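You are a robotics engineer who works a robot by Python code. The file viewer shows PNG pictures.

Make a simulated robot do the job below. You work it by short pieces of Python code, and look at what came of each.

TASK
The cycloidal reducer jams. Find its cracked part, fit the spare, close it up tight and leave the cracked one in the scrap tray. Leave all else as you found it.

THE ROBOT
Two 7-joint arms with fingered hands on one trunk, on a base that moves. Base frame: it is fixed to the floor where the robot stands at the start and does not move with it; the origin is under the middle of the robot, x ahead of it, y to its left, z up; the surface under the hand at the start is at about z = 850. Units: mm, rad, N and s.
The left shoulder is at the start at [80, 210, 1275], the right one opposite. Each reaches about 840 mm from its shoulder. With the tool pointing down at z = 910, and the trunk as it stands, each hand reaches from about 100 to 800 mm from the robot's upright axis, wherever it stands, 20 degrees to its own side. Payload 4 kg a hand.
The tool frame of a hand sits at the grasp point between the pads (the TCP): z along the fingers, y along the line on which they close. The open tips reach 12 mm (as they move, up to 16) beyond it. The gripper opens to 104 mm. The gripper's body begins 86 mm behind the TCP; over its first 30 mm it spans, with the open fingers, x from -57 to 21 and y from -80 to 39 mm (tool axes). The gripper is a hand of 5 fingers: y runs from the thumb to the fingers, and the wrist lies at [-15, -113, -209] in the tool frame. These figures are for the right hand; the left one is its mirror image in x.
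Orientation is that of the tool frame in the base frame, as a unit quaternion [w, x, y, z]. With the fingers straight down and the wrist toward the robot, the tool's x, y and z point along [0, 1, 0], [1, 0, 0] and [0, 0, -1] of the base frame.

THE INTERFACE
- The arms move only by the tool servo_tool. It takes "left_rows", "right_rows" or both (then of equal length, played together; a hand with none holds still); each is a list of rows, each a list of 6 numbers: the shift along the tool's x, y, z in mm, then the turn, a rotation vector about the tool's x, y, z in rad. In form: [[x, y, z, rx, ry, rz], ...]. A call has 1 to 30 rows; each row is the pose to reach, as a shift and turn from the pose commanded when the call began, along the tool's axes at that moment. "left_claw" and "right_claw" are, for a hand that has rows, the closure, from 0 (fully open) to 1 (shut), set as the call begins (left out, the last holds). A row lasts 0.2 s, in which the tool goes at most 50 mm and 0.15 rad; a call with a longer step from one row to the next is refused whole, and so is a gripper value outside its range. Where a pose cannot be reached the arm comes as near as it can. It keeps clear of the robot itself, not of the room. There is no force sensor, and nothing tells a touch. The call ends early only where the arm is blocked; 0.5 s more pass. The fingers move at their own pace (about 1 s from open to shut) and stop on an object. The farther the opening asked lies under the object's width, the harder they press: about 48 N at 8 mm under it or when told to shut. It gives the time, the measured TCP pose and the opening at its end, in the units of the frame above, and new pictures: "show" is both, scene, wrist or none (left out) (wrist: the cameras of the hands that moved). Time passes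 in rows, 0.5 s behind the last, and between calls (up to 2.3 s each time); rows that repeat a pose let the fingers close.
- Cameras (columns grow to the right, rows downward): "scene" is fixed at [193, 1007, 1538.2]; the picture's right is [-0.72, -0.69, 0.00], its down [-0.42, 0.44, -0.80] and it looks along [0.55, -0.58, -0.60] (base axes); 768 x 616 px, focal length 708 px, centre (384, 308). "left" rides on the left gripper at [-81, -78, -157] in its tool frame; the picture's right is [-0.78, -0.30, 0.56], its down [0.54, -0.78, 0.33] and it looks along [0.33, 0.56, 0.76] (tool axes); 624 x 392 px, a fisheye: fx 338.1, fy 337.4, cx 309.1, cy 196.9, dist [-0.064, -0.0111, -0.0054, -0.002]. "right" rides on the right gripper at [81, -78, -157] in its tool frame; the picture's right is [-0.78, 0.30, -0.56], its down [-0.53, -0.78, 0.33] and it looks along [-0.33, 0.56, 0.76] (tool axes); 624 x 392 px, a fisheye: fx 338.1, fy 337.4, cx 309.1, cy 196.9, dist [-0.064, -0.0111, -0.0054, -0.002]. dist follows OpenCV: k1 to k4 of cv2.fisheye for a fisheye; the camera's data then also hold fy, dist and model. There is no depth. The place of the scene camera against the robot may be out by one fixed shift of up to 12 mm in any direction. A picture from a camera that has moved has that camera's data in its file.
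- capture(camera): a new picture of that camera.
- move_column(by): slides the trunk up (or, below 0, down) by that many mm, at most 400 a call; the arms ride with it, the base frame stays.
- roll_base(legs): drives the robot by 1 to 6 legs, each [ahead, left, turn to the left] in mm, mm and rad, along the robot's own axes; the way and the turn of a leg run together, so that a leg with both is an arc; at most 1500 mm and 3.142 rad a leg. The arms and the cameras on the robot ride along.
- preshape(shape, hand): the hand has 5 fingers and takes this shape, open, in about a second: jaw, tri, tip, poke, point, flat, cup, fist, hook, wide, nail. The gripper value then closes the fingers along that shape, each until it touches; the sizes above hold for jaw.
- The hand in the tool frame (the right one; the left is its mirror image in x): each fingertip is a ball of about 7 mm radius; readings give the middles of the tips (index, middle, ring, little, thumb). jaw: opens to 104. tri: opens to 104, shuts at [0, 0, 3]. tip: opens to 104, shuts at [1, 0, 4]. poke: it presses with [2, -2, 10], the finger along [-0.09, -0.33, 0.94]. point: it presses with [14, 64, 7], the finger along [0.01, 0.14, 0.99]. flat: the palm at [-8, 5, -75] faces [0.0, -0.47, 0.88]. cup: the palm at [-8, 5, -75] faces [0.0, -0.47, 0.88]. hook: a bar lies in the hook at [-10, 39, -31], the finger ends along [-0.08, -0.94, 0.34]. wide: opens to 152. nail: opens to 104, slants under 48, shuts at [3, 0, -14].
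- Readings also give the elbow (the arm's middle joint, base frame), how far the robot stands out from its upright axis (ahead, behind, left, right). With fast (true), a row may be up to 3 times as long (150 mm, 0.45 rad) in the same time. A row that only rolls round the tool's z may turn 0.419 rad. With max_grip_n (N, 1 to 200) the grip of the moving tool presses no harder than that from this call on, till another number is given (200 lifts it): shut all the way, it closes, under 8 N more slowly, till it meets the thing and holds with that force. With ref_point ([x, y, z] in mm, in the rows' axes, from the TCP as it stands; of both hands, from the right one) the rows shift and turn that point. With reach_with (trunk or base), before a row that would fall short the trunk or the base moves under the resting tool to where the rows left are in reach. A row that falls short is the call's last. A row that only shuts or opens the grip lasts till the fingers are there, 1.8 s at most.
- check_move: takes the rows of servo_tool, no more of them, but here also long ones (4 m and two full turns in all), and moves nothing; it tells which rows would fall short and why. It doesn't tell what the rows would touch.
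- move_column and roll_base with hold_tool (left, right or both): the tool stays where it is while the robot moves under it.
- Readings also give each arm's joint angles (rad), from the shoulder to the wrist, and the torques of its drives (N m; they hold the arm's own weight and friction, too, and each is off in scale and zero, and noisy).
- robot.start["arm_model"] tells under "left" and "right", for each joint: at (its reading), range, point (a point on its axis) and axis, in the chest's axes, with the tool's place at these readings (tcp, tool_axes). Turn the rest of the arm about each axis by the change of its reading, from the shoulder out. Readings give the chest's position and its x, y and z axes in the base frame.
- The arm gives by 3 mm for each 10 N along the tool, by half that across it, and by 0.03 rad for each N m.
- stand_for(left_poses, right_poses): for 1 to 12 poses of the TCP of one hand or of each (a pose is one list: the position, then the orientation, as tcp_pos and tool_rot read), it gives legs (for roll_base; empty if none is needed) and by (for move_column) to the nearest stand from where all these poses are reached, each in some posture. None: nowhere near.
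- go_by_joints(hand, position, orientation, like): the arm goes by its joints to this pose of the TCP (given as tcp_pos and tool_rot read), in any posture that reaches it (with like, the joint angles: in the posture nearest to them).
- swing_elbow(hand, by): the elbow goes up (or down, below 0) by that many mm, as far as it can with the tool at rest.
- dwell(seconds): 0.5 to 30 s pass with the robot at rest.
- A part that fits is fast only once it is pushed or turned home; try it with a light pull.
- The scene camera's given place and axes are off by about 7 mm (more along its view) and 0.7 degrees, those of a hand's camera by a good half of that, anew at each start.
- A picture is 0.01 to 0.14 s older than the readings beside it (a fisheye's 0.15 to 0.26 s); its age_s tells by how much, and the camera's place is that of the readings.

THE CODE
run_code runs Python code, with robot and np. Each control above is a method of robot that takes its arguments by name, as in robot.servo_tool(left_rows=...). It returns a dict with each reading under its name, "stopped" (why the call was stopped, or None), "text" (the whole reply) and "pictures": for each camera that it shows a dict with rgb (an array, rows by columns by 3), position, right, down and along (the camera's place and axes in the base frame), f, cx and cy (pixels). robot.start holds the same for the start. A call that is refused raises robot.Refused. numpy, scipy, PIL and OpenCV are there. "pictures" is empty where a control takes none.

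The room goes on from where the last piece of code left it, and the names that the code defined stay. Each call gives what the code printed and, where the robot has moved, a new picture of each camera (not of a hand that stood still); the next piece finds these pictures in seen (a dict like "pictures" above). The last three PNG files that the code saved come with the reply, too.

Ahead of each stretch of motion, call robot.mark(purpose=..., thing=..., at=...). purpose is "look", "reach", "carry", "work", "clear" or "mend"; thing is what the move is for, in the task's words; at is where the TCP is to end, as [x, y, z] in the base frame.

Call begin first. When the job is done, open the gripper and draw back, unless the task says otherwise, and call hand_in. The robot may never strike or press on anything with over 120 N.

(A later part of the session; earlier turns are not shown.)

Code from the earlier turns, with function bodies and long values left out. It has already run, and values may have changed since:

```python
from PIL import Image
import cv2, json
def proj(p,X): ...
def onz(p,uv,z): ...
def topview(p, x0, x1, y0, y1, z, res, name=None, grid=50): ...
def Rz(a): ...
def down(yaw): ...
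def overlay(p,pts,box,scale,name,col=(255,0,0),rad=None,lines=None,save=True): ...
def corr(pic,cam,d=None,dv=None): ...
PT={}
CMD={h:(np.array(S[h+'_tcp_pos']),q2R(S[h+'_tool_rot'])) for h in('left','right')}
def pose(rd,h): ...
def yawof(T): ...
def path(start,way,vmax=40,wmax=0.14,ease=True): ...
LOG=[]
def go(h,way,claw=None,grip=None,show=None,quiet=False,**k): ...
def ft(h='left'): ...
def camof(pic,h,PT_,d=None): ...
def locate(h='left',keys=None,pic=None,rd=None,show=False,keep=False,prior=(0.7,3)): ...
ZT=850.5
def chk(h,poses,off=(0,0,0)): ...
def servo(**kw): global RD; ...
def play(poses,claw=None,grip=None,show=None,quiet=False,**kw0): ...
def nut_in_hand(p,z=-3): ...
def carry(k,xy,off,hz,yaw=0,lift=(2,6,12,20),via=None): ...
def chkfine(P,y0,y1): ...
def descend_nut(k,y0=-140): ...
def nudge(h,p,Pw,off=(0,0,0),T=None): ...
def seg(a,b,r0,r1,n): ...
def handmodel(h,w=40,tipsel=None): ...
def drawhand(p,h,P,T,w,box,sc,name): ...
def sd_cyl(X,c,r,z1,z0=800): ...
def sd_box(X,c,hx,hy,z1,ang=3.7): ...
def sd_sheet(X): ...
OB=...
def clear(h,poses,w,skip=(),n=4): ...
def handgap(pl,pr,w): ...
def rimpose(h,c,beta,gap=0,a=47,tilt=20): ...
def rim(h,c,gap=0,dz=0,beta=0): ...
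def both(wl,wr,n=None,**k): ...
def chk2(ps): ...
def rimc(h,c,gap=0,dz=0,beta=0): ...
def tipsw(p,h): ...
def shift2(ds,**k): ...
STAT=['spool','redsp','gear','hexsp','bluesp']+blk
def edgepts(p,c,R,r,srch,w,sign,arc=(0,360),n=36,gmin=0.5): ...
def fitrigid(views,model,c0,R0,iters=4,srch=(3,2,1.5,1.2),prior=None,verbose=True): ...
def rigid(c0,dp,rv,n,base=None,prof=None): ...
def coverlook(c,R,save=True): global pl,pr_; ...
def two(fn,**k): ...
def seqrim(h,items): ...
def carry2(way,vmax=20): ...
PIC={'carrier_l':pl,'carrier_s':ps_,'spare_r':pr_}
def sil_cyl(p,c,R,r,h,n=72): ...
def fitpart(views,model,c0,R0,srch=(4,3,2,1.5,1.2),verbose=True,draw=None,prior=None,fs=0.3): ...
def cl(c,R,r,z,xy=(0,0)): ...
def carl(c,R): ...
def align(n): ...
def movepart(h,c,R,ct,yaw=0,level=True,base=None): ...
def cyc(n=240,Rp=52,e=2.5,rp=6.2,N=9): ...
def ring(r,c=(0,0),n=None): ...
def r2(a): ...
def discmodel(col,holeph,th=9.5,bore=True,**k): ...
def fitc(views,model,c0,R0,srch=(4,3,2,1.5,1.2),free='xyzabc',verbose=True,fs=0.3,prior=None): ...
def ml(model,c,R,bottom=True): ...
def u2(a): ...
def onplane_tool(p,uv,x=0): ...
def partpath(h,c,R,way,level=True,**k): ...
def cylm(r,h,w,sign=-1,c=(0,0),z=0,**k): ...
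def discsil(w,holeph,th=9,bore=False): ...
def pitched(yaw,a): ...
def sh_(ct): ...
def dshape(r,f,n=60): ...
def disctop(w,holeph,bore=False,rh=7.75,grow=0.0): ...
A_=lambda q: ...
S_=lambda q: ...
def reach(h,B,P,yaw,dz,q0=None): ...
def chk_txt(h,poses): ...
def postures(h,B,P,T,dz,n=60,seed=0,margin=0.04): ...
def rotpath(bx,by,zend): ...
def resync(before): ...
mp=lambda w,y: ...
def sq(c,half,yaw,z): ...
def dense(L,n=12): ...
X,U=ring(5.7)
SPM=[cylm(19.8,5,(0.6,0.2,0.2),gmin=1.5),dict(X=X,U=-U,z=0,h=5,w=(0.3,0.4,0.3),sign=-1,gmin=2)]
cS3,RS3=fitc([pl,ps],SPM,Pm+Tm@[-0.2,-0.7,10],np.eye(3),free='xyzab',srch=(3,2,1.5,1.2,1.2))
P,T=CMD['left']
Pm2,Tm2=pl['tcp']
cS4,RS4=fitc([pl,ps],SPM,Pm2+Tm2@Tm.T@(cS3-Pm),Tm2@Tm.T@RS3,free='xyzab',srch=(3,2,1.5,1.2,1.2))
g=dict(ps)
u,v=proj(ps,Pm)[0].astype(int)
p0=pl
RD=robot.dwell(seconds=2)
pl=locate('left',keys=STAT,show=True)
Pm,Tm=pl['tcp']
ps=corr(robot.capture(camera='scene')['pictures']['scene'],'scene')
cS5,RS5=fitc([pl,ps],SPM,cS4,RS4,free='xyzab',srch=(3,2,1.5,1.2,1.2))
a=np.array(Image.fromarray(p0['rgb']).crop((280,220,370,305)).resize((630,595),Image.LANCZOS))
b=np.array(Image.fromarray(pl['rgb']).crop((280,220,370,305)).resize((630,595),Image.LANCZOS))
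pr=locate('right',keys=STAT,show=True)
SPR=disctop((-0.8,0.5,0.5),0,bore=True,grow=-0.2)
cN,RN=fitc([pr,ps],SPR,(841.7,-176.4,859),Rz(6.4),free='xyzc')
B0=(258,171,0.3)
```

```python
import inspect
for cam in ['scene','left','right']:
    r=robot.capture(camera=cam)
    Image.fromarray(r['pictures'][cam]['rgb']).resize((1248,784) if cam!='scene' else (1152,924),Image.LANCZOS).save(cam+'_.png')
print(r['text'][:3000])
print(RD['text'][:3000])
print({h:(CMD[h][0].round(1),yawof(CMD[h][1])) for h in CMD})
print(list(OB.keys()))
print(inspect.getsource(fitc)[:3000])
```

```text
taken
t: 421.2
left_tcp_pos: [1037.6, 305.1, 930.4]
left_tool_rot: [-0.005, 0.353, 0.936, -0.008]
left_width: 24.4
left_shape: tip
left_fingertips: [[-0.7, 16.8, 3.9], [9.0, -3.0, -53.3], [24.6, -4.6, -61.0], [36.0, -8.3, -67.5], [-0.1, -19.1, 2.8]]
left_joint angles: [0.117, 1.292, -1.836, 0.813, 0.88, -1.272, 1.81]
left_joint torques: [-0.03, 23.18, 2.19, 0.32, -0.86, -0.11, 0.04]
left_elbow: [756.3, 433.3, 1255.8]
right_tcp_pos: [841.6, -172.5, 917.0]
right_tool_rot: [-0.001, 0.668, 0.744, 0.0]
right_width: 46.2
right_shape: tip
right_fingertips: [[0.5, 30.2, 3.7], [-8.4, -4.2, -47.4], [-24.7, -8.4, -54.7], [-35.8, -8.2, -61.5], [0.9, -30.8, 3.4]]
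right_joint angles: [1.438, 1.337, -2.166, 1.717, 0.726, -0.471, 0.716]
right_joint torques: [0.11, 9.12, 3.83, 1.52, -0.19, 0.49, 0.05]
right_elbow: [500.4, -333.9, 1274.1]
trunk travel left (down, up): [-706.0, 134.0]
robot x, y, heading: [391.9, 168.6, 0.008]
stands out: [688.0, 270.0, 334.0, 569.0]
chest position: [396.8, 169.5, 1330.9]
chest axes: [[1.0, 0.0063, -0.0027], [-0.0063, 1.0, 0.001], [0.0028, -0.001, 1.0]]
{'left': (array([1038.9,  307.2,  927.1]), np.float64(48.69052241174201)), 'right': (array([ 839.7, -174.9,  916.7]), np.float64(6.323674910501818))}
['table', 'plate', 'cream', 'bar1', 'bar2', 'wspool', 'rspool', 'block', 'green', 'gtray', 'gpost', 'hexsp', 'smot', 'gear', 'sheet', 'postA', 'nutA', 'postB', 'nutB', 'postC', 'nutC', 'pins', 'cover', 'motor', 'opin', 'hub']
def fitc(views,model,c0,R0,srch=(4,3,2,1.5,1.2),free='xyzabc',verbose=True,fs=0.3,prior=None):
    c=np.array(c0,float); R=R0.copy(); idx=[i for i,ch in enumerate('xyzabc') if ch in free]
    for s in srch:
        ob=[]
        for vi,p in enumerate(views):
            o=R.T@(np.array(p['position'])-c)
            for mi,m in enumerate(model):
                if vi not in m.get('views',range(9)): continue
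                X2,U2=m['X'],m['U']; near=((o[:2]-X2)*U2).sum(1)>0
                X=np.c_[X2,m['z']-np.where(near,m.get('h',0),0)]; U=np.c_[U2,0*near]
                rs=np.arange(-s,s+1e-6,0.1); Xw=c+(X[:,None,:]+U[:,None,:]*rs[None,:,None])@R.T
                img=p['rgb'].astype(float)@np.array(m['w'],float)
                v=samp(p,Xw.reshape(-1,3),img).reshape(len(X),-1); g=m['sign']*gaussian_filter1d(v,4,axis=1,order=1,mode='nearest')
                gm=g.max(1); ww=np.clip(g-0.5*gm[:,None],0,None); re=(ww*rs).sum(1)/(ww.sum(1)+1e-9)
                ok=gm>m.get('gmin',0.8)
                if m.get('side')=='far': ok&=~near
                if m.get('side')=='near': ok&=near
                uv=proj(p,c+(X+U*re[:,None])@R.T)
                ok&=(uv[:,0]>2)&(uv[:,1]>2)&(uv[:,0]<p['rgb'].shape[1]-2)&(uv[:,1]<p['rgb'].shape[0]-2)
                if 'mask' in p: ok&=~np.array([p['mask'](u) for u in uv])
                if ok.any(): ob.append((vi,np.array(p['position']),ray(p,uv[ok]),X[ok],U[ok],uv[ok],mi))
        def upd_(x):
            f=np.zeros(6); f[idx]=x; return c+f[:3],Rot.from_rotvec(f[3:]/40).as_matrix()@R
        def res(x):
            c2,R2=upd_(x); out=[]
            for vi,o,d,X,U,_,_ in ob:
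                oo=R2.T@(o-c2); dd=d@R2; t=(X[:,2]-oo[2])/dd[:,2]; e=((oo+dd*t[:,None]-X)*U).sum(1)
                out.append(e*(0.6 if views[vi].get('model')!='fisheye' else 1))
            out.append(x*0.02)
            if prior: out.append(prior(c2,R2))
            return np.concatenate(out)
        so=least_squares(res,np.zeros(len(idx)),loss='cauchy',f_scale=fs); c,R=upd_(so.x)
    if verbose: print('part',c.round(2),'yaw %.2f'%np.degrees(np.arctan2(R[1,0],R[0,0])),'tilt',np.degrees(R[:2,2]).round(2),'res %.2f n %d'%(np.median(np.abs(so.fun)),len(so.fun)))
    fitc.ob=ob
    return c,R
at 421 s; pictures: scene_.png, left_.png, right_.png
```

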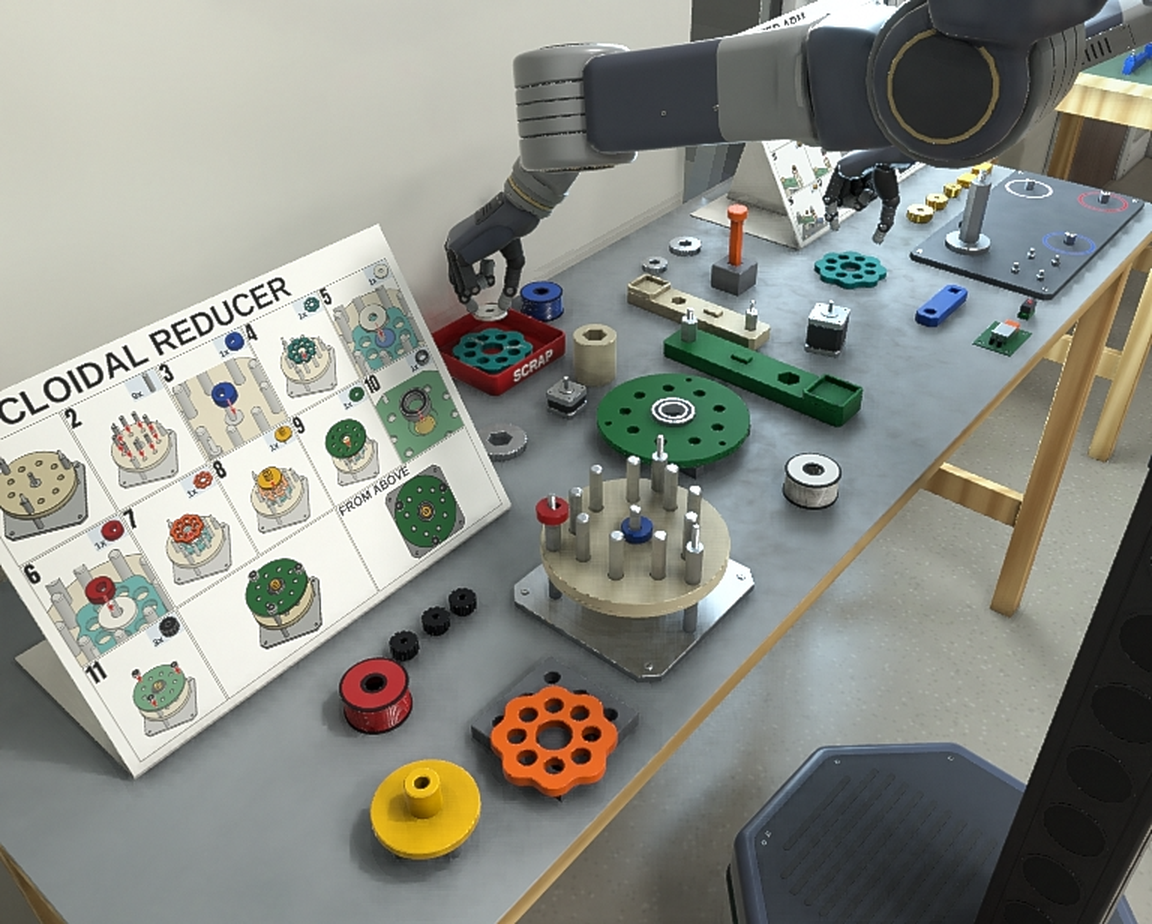

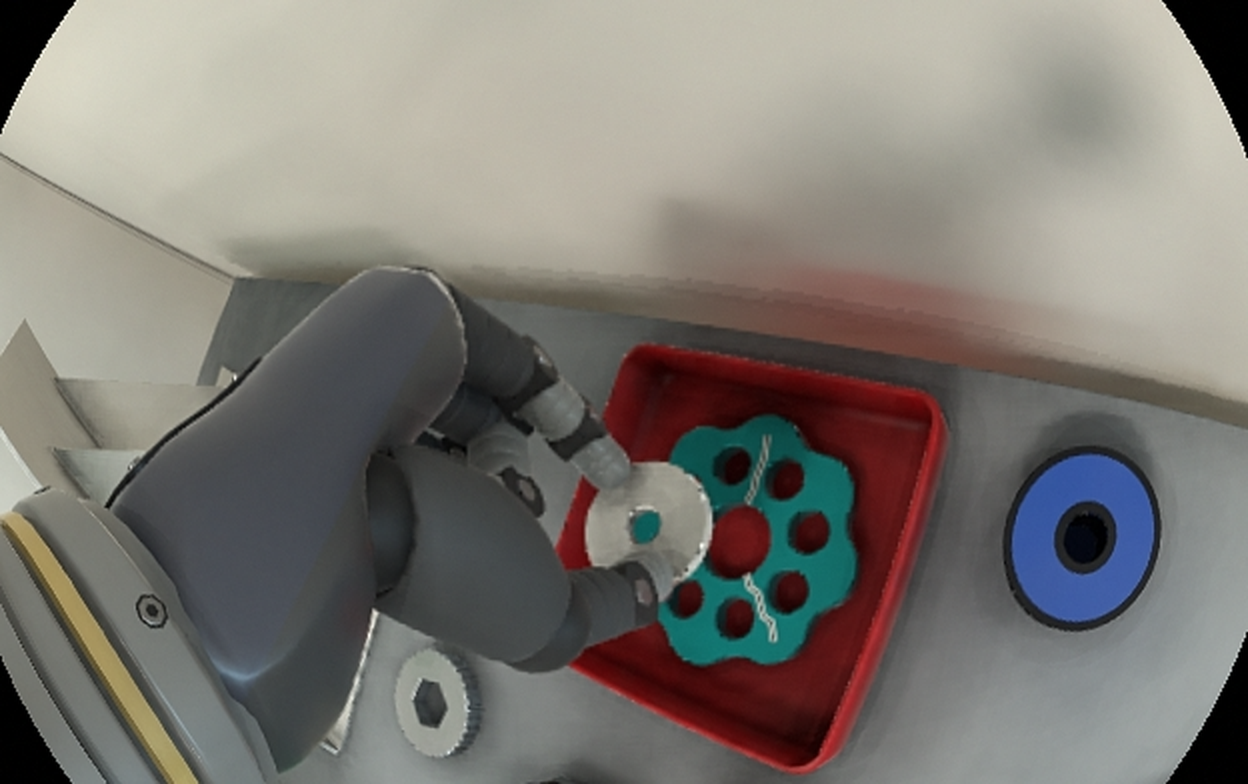

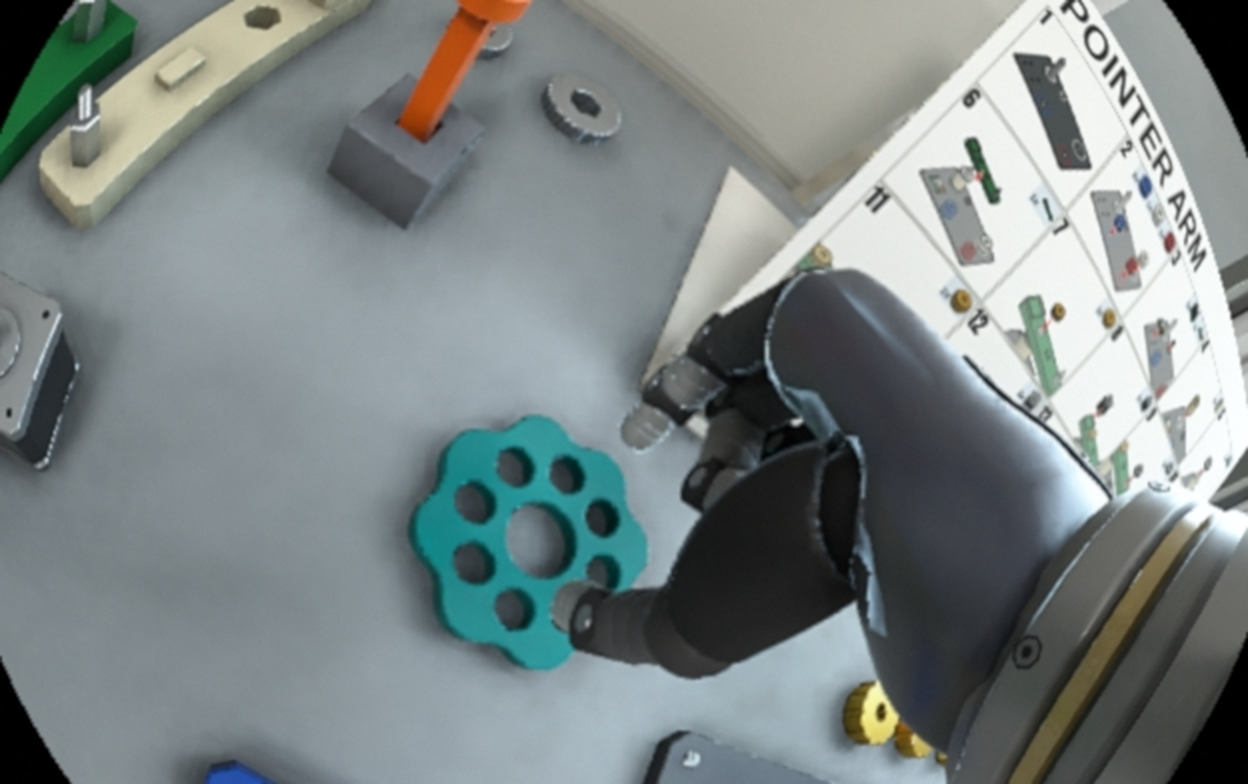

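```python
print(len(LOG))
for i in range(len(LOG)-26,len(LOG)):
    h,(P,T),r=LOG[i]
    Pm,Tm=pose(r,h)
    print(i,h,'t',r['t'],r[h+'_shape'],'w',r[h+'_width'],'cmd',P.round(1),'yaw %.1f'%yawof(T),T[:,2].round(3),'meas',Pm.round(1),np.array(r[h+'_fingertips'])[[0,1,4]].tolist())
print(cN, STAT)
print({k:np.round(PT[k],1).tolist() for k in PT})
```

```text
168
142 left t 361.0 tip w 38.4 cmd [691.5 544.  991.5] yaw -46.0 [ 0.03 -0.04 -1.  ] meas [689.9 543.4 992.1] [[-0.5, 25.7, 4.6], [8.9, -3.8, -46.8], [0.3, -27.1, 2.4]]
143 left t 362.9 tip w 90.8 cmd [ 639.8  481.8 1003. ] yaw -98.0 [ 0.  0. -1.] meas [ 639.4  481.1 1003.8] [[0.2, 55.3, 2.5], [8.6, -2.8, -46.8], [0.2, -56.6, 1.5]]
144 left t 372.7 tip w 90.8 cmd [640.  480.9 940.8] yaw -97.3 [ 0.  0. -1.] meas [640.  479.4 941.4] [[0.2, 55.3, 2.5], [8.6, -2.8, -46.8], [0.2, -56.6, 1.5]]
145 left t 376.5 tip w 90.8 cmd [639.7 482.2 927.2] yaw -97.3 [ 0.  0. -1.] meas [638.4 479.7 929.1] [[0.2, 55.3, 2.5], [8.6, -2.8, -46.8], [0.2, -56.6, 1.5]]
146 left t 378.3 tip w 86.4 cmd [639.7 482.2 927.2] yaw -97.3 [ 0.  0. -1.] meas [638.2 479.3 928.9] [[0.3, 46.4, 4.4], [9.5, -3.2, -55.8], [-0.1, -47.8, 3.9]]
147 left t 379.2 tip w 86.4 cmd [639.7 482.2 934.7] yaw -97.3 [ 0.  0. -1.] meas [638.1 480.3 934.9] [[0.3, 46.4, 4.4], [9.1, -2.5, -59.5], [-0.2, -46.6, 3.2]]
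148 left t 380.0 tip w 86.4 cmd [639.7 482.2 927.7] yaw -97.3 [ 0.  0. -1.] meas [639.4 480.4 928.2] [[0.3, 46.4, 4.4], [9.1, -2.5, -59.5], [-0.2, -46.6, 3.2]]
149 left t 382.6 tip w 94.8 cmd [643.5 466.8 997. ] yaw -97.3 [ 0.  0. -1.] meas [642.9 466.7 997.5] [[-0.3, 54.5, 4.0], [8.5, -5.3, -48.0], [-0.6, -56.6, 3.2]]
150 left t 388.7 tri w 71.1 cmd [643.5 466.8 995. ] yaw 71.0 [-0. -0. -1.] meas [641.7 465.3 996.1] [[-9.0, 42.8, 3.9], [8.6, 42.9, 4.1], [0.4, -44.5, 3.4]]
151 left t 391.7 tri w 70.7 cmd [644.7 468.5 926.9] yaw 70.9 [-0.01 -0.01 -1.  ] meas [643.7 465.4 931. ] [[-8.8, 42.1, 4.3], [8.6, 42.9, 4.1], [0.4, -44.5, 3.4]]
152 left t 392.5 tri w 69.8 cmd [645.  471.1 927.5] yaw 70.9 [-0.01 -0.01 -1.  ] meas [642.4 466.8 930.7] [[-8.8, 42.1, 4.3], [9.3, 41.9, 3.9], [0.4, -44.5, 3.4]]
153 left t 393.7 tri w 72.0 cmd [643.1 465.8 927.3] yaw 70.9 [-0.01 -0.01 -1.  ] meas [641.5 464.5 929.3] [[-8.6, 43.9, 3.7], [9.4, 43.8, 3.9], [0.4, -44.5, 3.4]]
154 left t 395.4 tri w 56.1 cmd [645.  470.3 927.2] yaw 70.9 [-0.01 -0.01 -1.  ] meas [644.8 469.2 929.8] [[-8.4, 36.6, 3.4], [9.4, 35.6, 4.3], [-0.3, -34.5, 3.4]]
155 left t 396.6 tri w 51.9 cmd [644.7 469.7 937.7] yaw 70.9 [-0.01 -0.01 -1.  ] meas [644.  467.9 939.3] [[-9.1, 33.4, 3.8], [9.8, 34.8, 4.0], [0.2, -32.3, 3.4]]
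156 left t 397.9 tri w 51.3 cmd [645.2 470.1 957.9] yaw 71.8 [-0.06 -0.05 -1.  ] meas [643.7 467.7 959. ] [[-9.1, 33.4, 3.8], [9.8, 34.8, 4.0], [0.2, -32.3, 3.4]]
157 left t 403.1 tri w 51.1 cmd [1032.9  288.8  904.5] yaw 48.8 [-0.08 -0.02 -1.  ] meas [1031.2  286.6  905.2] [[-9.1, 33.4, 3.8], [8.4, 34.2, 3.6], [0.2, -32.3, 3.4]]
158 left t 404.6 tri w 51.1 cmd [1034.4  291.3  866. ] yaw 48.8 [-0.08 -0.02 -1.  ] meas [1034.2  288.1  869. ] [[-9.1, 33.4, 3.8], [8.4, 34.2, 3.6], [0.0, -32.5, 3.0]]
159 left t 406.5 tri w 66.8 cmd [1044.  302.  902.] yaw 48.5 [ 0.  0. -1.] meas [1043.7  299.7  903.9] [[-7.6, 40.9, 3.8], [9.7, 41.5, 3.6], [-0.1, -42.3, 3.3]]
160 left t 409.4 nail w 48.3 cmd [1045.   307.7  882.2] yaw 49.0 [ 0.    0.01 -1.  ] meas [1044.9  306.5  884.5] [[-2.0, 30.4, -13.7], [9.6, -4.2, -46.6], [-1.3, -31.6, -13.9]]
161 left t 410.0 nail w 48.3 cmd [1045.   307.7  890.2] yaw 49.0 [ 0.    0.01 -1.  ] meas [1044.4  307.2  892.7] [[-2.0, 30.4, -13.7], [9.6, -4.2, -46.6], [-1.3, -31.6, -13.9]]
162 left t 413.4 tip w 44.9 cmd [1044.9  307.5  877.4] yaw 48.7 [-0.01 -0.01 -1.  ] meas [1043.3  306.7  878.3] [[0.5, 29.0, 3.9], [9.6, -4.2, -46.6], [-0.3, -30.2, 3.8]]
163 left t 414.1 tip w 44.6 cmd [1045.8  306.3  872.6] yaw 48.7 [-0.01 -0.01 -1.  ] meas [1044.6  304.2  876.9] [[-0.8, 29.3, 2.6], [9.6, -4.2, -46.6], [-0.3, -30.2, 3.8]]
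164 left t 415.0 tip w 42.1 cmd [1044.9  307.2  875.1] yaw 48.7 [-0.01 -0.01 -1.  ] meas [1043.6  305.9  877. ] [[1.7, 29.0, 3.4], [9.6, -4.2, -46.6], [-0.3, -30.2, 3.8]]
165 left t 417.0 tip w 26.7 cmd [1044.9  307.2  875.1] yaw 48.7 [-0.01 -0.01 -1.  ] meas [1043.9  305.9  878.2] [[-0.3, 18.0, 3.7], [9.3, -3.5, -56.6], [0.3, -19.3, 0.8]]
166 left t 418.1 tip w 24.4 cmd [1044.9  307.2  887.1] yaw 48.7 [-0.01 -0.01 -1.  ] meas [1044.2  306.8  888.3] [[0.3, 17.1, 3.7], [8.6, -3.1, -55.1], [-0.1, -19.1, 2.8]]
167 left t 419.2 tip w 24.4 cmd [1038.9  307.2  927.1] yaw 48.7 [-0.01 -0.01 -1.  ] meas [1037.6  305.2  930.9] [[-0.7, 16.8, 3.9], [9.0, -3.0, -53.3], [-0.1, -19.1, 2.8]]
[ 843.54 -176.5   859.59] ['spool', 'redsp', 'gear', 'hexsp', 'bluesp', 'blk1', 'blk2', 'blk3', 'blk4', 'blk5', 'blk6', 'blk7', 'blk8', 'blk9']
{'blk1': [619.4, 618.1, 865.8], 'blk2': [589.4, 616.1, 865.8], 'blk3': [559.5, 614.1, 865.9], 'blk5': [587.5, 646.0, 865.8], 'bluesp': [1079.9, 180.0, 878.9], 'gear': [901.8, 416.5, 859.7], 'greenhex': [734.5, 122.4, 869.7], 'h1': [684.3, 446.9, 962.2], 'h2': [651.7, 432.5, 962.2], 'h3': [617.5, 442.3, 962.2], 'h8': [691.4, 513.5, 962.4], 'h9': [699.9, 478.9, 962.4], 'hexsp': [922.9, 244.7, 905.0], 'hub': [648.2, 484.4, 975.2], 'motor': [755.1, 11.6, 913.0], 'nutA': [677.2, 418.9, 978.1], 'nutB': [690.8, 542.3, 978.2], 'orange': [934.4, -34.8, 961.8], 'scr1': [584.0, 409.5, 857.5], 'scr2': [574.3, 549.4, 857.4], 'spool': [611.8, 256.8, 880.0], 'teal': [838.8, -171.8, 861.5], 'redsp': [710.3, 728.6, 880.3], 'smot': [894.2, 319.6, 893.0], 'blk4': [617.4, 648.1, 865.9], 'blk6': [557.5, 644.0, 865.8], 'blk7': [615.5, 677.9, 865.8], 'blk8': [585.6, 675.9, 865.8], 'blk9': [555.7, 674.0, 865.8], 'h4': [597.7, 471.9, 962.2], 'h5': [601.6, 507.5, 962.4], 'h6': [627.2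, 532.0, 962.3], 'h7': [662.7, 534.3, 962.2], 'nutC': [576.7, 492.5, 978.7]}
at 421 s; pictures: none, as the robot has not moved
```

```python
pr=camof(robot.capture(camera='right')['pictures']['right'],'right',pose(RD,'right')); pr['tcp']=pose(RD,'right')
ps=corr(robot.capture(camera='scene')['pictures']['scene'],'scene')
print([ (m.get('z'),m.get('h'),len(m['X'])) for m in SPR][:4], len(SPR))
for nm in ['RN','yN','RSP']:
    if nm in globals(): print(nm,globals()[nm])
for y0 in (6.6,6.6-45,6.6-22.5):
    c_,R_=fitc([pr],SPR,cN,Rz(y0),free='xyc')
```

```text
[(0, 0, 240), (0, 0, 24), (0, 0, 24), (0, 0, 24)] 10
RN [[ 0.99 -0.11  0.  ]
 [ 0.11  0.99  0.  ]
 [ 0.    0.    1.  ]]
part [ 843.6  -176.46  859.59] yaw 6.53 tilt [0. 0.] res 0.09 n 427
part [ 843.6  -176.46  859.59] yaw -38.47 tilt [0. 0.] res 0.09 n 427
part [ 843.7  -176.49  859.59] yaw -5.18 tilt [0. 0.] res 0.21 n 184
at 421 s; pictures: none, as the robot has not moved
```

```python
cN=np.array([843.6,-176.46,859.6]); RN=Rz(6.53); yN=29.03
u=np.r_[u2(yN)[:2],0]
Pg=np.r_[(cN-19.0*u)[:2],ZT+12.3]
err=pose(RD,'right')[0]-CMD['right'][0]; print(err,Pg)
print(chk('right',[(Pg+[0,0,22],down(yN)),(Pg,down(yN))]))
robot.mark(purpose='reach',thing='spare teal disc',at=[float(v) for v in Pg])
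RD=robot.preshape(shape='tri',hand='right')
r=go('right',[(Pg+[0,0,22]-[0.5,0.5,0.5],down(yN))],claw=0.305,vmax=14,wmax=0.09)
r=play({'right':[CMD['right']]},quiet=True) if False else r
ft('right')
```

```text
[1.9 2.4 0.3] [ 826.99 -185.68  862.8 ]
every row is in reach
t424.3 right tcp[ 827.9 -186.1  883.9] yaw28.9 err[ 1.41  0.08 -0.4 ] rot(mrad)[-4. -2. -2.] w73.9 elbow[ 580. -321. 1344.] stopped:None
[[8.2, 43.2, 4.4], [-9.3, 43.2, 3.8], [-24.7, -7.6, -54.8], [-35.8, -8.2, -61.5], [0.0, -44.2, 2.8]] q [1.183, 1.569, -2.553, 1.522, 0.482, 0.124, 0.995] tau [0.7, 12.08, 2.71, 0.48, 0.24, 0.28, -0.04]
at 424 s; pictures: scene, right
```

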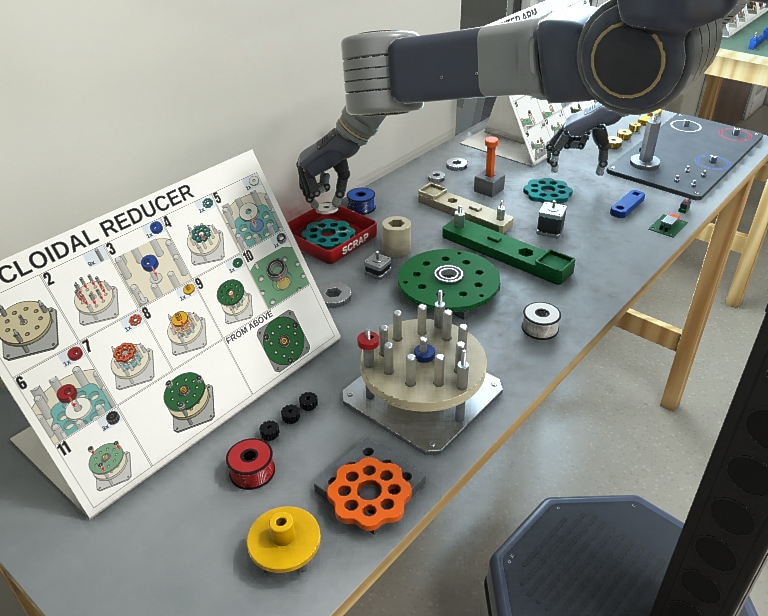

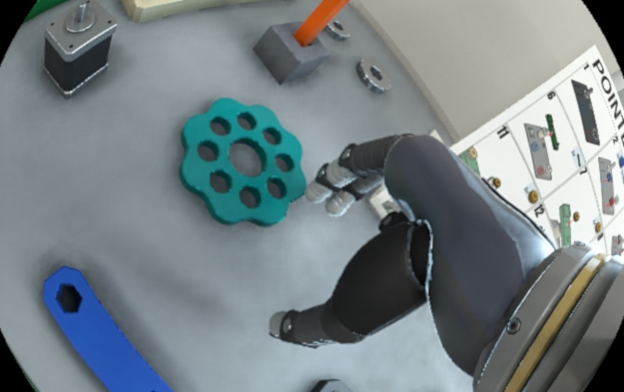

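```python
print(RD['text'])
pr2=camof(robot.capture(camera='right')['pictures']['right'],'right',pose(RD,'right')); pr2['tcp']=pose(RD,'right')
ps2=corr(robot.capture(camera='scene')['pictures']['scene'],'scene')
print(onz(pr2,np.array([[247,157.]]),859.6), onz(ps2,np.array([[548,187.]]),859.6))
a=overlay(ps,None,(500,100,660,230),5,'x',save=False); b=overlay(ps2,None,(500,100,660,230),5,'x',save=False)
Image.fromarray(np.hstack([a,b])).save('a.png')
overlay(pr2,None,(150,60,400,360),4,'b.png')
```

```text
t: 424.3
left_tcp_pos: [1037.8, 305.1, 928.9]
left_tool_rot: [-0.005, 0.353, 0.936, -0.008]
left_width: 24.4
left_shape: tip
left_fingertips: [[-0.7, 16.8, 3.9], [9.0, -3.0, -53.3], [24.6, -4.6, -61.0], [36.0, -8.3, -67.5], [-0.1, -19.1, 2.8]]
left_joint angles: [0.12, 1.295, -1.834, 0.82, 0.881, -1.276, 1.81]
left_joint torques: [0.06, 23.72, 2.17, 0.5, -0.82, -0.17, 0.05]
left_elbow: [758.5, 436.1, 1252.2]
right_tcp_pos: [827.9, -186.1, 883.9]
right_tool_rot: [0.002, 0.508, 0.861, -0.001]
right_width: 73.9
right_shape: tri
right_fingertips: [[8.2, 43.2, 4.4], [-9.3, 43.2, 3.8], [-24.7, -7.6, -54.8], [-35.8, -8.2, -61.5], [0.0, -44.2, 2.8]]
right_joint angles: [1.183, 1.569, -2.553, 1.522, 0.482, 0.124, 0.995]
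right_joint torques: [0.7, 12.08, 2.71, 0.48, 0.24, 0.28, -0.04]
right_elbow: [580.4, -321.1, 1343.5]
right joints allow a turn about the tool's z of: [3.316, 0.0]
trunk travel left (down, up): [-706.0, 134.0]
robot x, y, heading: [391.9, 168.6, 0.008]
stands out: [688.0, 270.0, 335.0, 557.0]
chest position: [398.2, 168.7, 1329.1]
chest axes: [[1.0, 0.0063, -0.003], [-0.0063, 1.0, 0.0011], [0.003, -0.0011, 1.0]]
[[ 844.23 -113.61  859.6 ]] [[ 849.42 -118.33  859.6 ]]
at 424 s; pictures: a.png, b.png
```

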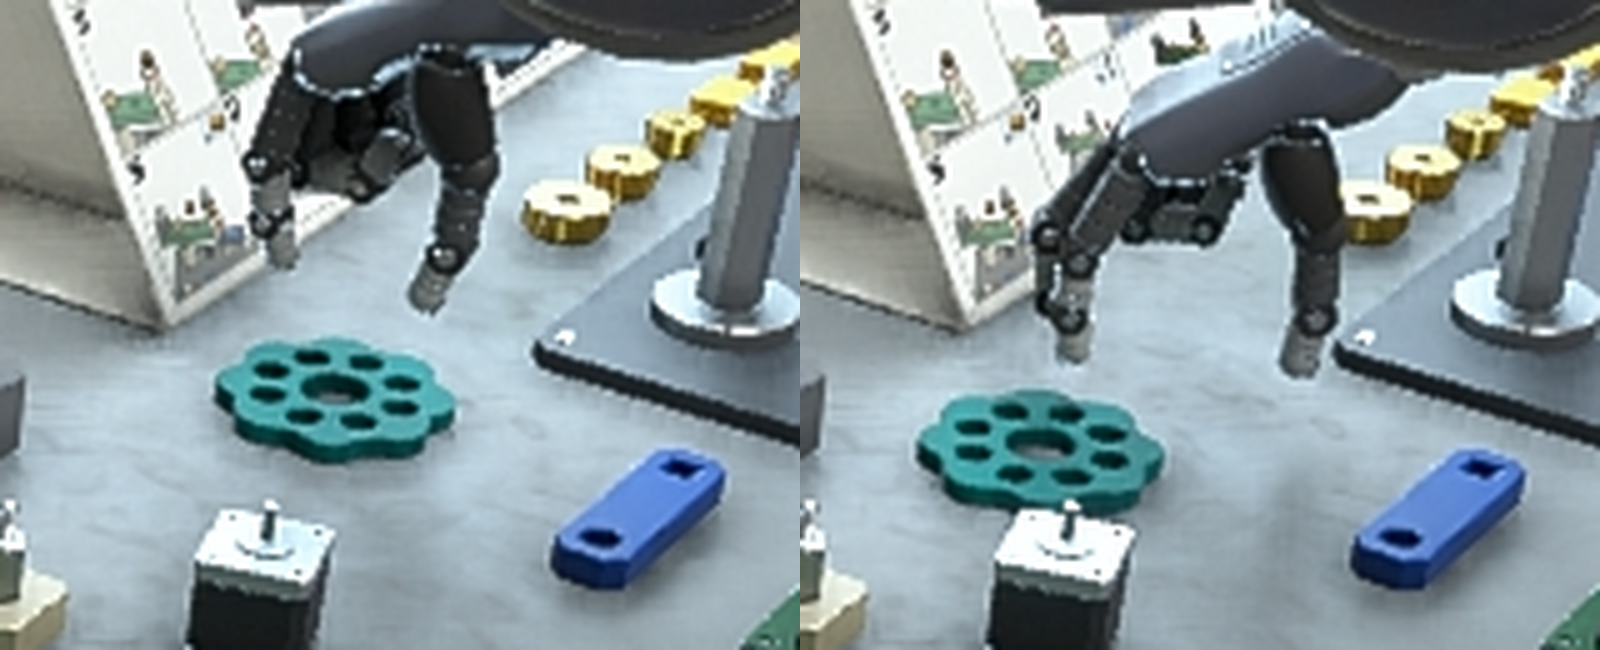

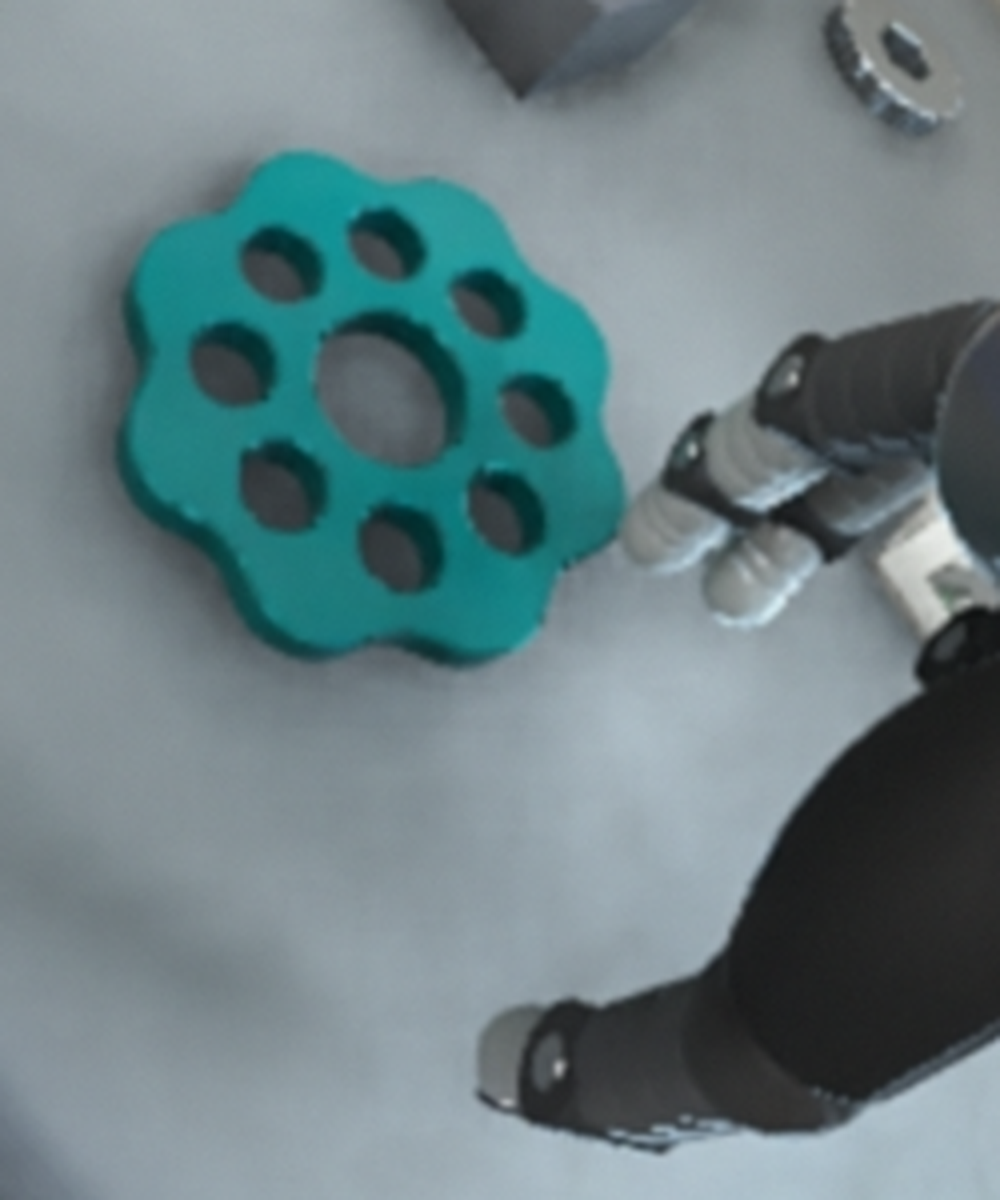

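```python
best=None
for y0 in range(0,45,5):
    c_,R_=fitc([pr2],SPR,[844.5,-114.5,859.6],Rz(y0),free='xyc',verbose=False)
    n=sum(len(o[2]) for o in fitc.ob); print(y0,c_.round(2),np.degrees(np.arctan2(R_[1,0],R_[0,0])).round(2),n)
    if best is None or n>best[0]: best=(n,c_,R_)
c1,R1=fitc([pr2],SPR,best[1],best[2])
c2,R2=fitc([pr2],SPR,best[1],best[2],free='xyzc')
c3,R3=fitc([ps2],SPR,best[1]+[3,-3,0],best[2],free='xyc')
c4,R4=fitc([ps],SPR,cN+[3,-3,0],RN,free='xyc')
overlay(pr2,None,(150,60,400,360),4,'b.png',lines=ml(SPR,c2,R2))
topview(ps2,680,1000,-320,60,859,0.4,'a.png')
```

```text
0 [ 845.02 -113.92  859.6 ] 13.29 475
5 [ 845.03 -113.91  859.6 ] 13.3 475
10 [ 845.03 -113.91  859.6 ] 13.3 475
15 [ 845.03 -113.91  859.6 ] 13.3 475
20 [ 845.03 -113.91  859.6 ] 13.3 475
25 [ 845.02 -113.91  859.6 ] 13.31 475
30 [ 844.99 -113.9   859.6 ] 13.6 475
35 [ 844.92 -113.93  859.6 ] 16.13 462
40 [ 844.97 -113.96  859.6 ] 57.51 475
part [ 845.83 -113.66  858.43] yaw 13.33 tilt [-0.12 -0.15] res 0.11 n 481
part [ 845.7  -113.69  858.64] yaw 13.29 tilt [0. 0.] res 0.11 n 479
part [ 845.63 -112.98  859.6 ] yaw 13.84 tilt [0. 0.] res 0.09 n 261
part [ 843.58 -178.1   859.6 ] yaw 6.45 tilt [0. 0.] res 0.08 n 271
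at 424 s; pictures: b.png, a.png
```

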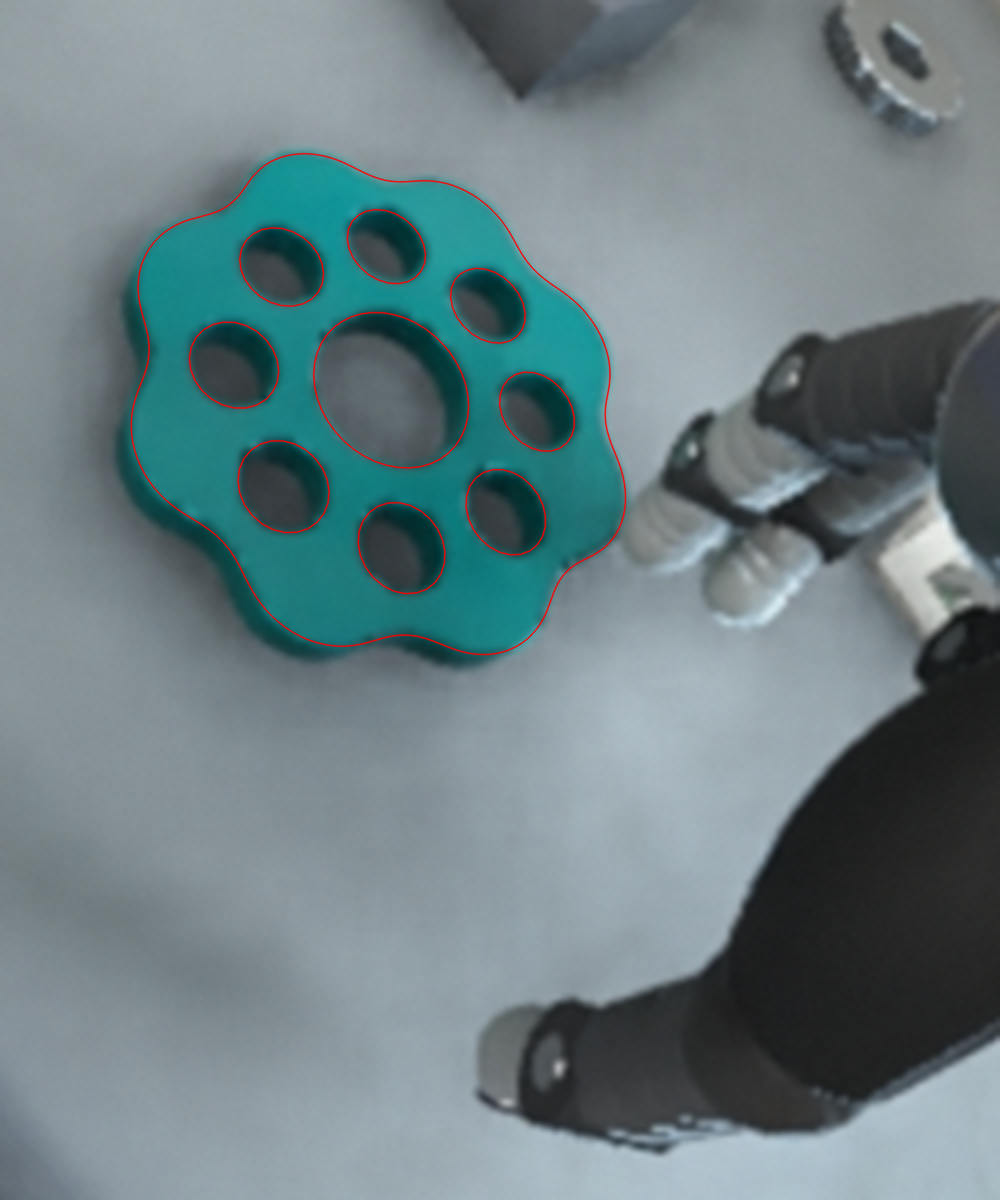

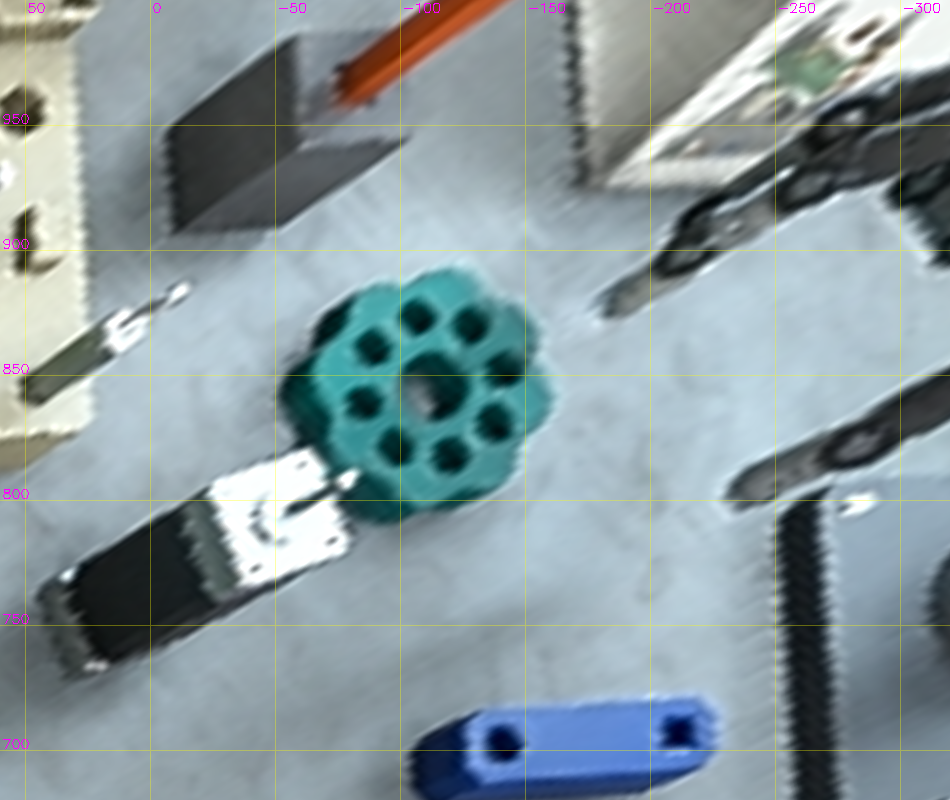

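```python
d=np.abs(cv2.GaussianBlur(ps['rgb'].astype(float),(0,0),1)-cv2.GaussianBlur(ps2['rgb'].astype(float),(0,0),1)).max(2)
Image.fromarray(np.clip(d*5,0,255).astype(np.uint8)).save('a.png')
cN=np.array([845.5,-113.7,859.6]); RN=Rz(13.3); yN=35.8
u=np.r_[u2(yN)[:2],0]
Pg=np.r_[(cN-19.0*u)[:2],ZT+12.3]; print(Pg)
ps_=path(CMD['right'],[(Pg+[0,0,21],down(yN))],vmax=20,wmax=0.09)
print(chk_txt('right',ps_+[(Pg,down(yN))]))
print(robot.start['arm_model']['right'] if False else [ (j['range']) for j in robot.start['arm_model']['right']['joints']] if 'joints' in robot.start['arm_model']['right'] else robot.start['arm_model']['right'])
```

```text
[ 830.09 -124.81  862.8 ]
every row is in reach
{'at': [0.06807, 1.85319, -1.83294, 1.2905, 1.28229, -1.19276, 1.33483], 'range': [[-1.8675, 1.8675], [-1.15192, 2.16421], [-2.56563, 2.56563], [0.03491, 2.56563], [-2.86234, 2.86234], [-2.00713, 2.00713], [-3.00197, 3.00197]], 'point': [[76.7, -211.8, 70.0], [76.8, -211.7, 0.0], [163.0, -217.7, 25.3], [361.3, -250.6, 89.2], [381.9, -157.3, 67.1], [463.0, 27.0, 34.5], [505.4, 27.1, -21.2]], 'axis': [[0.0025, 0.0014, -1.0], [-0.068, -0.9977, -0.0015], [0.9575, -0.0657, 0.2809], [-0.2531, 0.2756, 0.9274], [0.3978, 0.9034, -0.1599], [0.7734, -0.2365, 0.5881], [0.6055, 0.0012, -0.7958]], 'slides': [False, False, False, False, False, False, False], 'tcp': [577.5, 42.3, -174.2], 'tool_axes': [[0.0015, 1.0, 0.0026], [1.0, -0.0016, 0.0046], [0.0046, 0.0026, -1.0]]}
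at 424 s; pictures: scene, a.png
```

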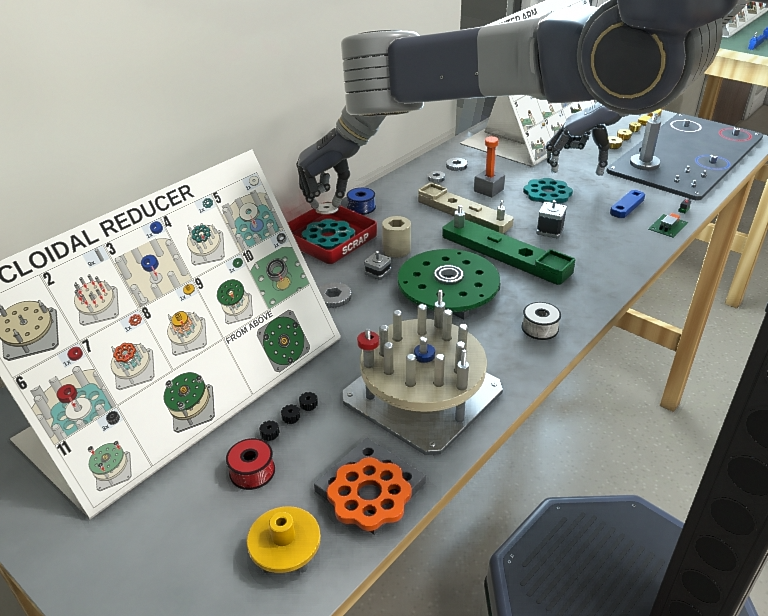

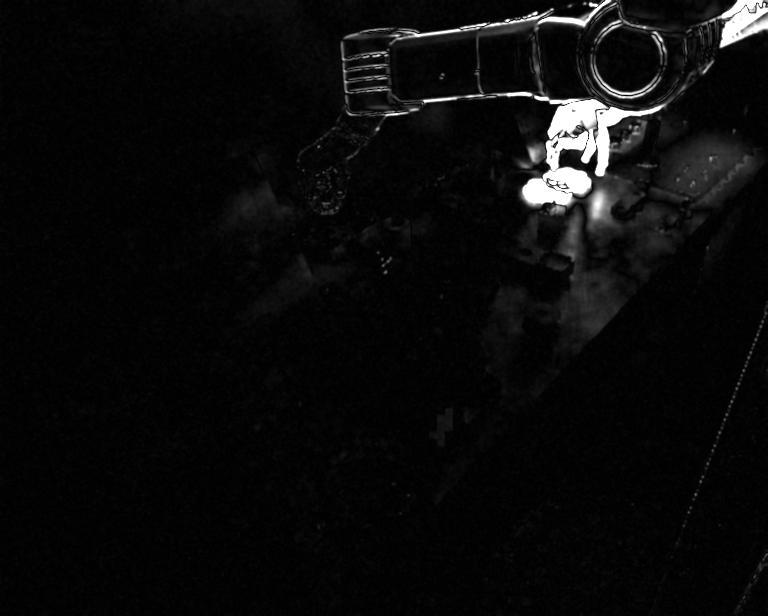

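```python
robot.mark(purpose='reach',thing='spare teal disc',at=[float(v) for v in Pg])
r=go('right',[(Pg+[0,0,20]-[1.0,0,0],down(yN)),(Pg+[0,0,15]-[1.0,0,0],down(yN))],vmax=22,wmax=0.09)
ft('right')
def rpic(h='right'):
    p=camof(robot.capture(camera=h)['pictures'][h],h,pose(RD,h)); p['tcp']=pose(RD,h); return p
def intool(p,c,R=None):
    P,T=p['tcp']; o=T.T@(np.array(c)-P)
    return o if R is None else (o,T.T@R)
pr3=rpic()
c2,R2=fitc([pr3],SPR,cN,RN,free='xyzc')
print('in tool',intool(pr3,c2),'rel yaw',yawof(pr3['tcp'][1])-np.degrees(np.arctan2(R2[1,0],R2[0,0])))
overlay(pr3,None,(200,140,400,360),5,'b.png',lines=ml(SPR,c2,R2))
```

```text
t425.7 right tcp[ 831.4 -125.8  877.5] yaw35.5 err[ 2.31 -0.99 -0.3 ] rot(mrad)[ 1.  2. -5.] w73.9 elbow[ 606. -312. 1335.] stopped:None
[[8.2, 43.2, 4.4], [-9.3, 43.2, 3.8], [-24.7, -7.6, -54.8], [-35.8, -8.2, -61.5], [0.0, -44.2, 2.8]] q [1.091, 1.527, -2.524, 1.571, 0.466, 0.051, 0.97] tau [0.68, 10.96, 2.57, 1.24, 0.12, 0.45, 0.04]
part [ 846.07 -114.78  858.83] yaw 13.42 tilt [0. 0.] res 0.13 n 419
in tool [ 0.43 18.36 18.65] rel yaw 22.0665662907553
at 426 s; pictures: scene, right, b.png
```

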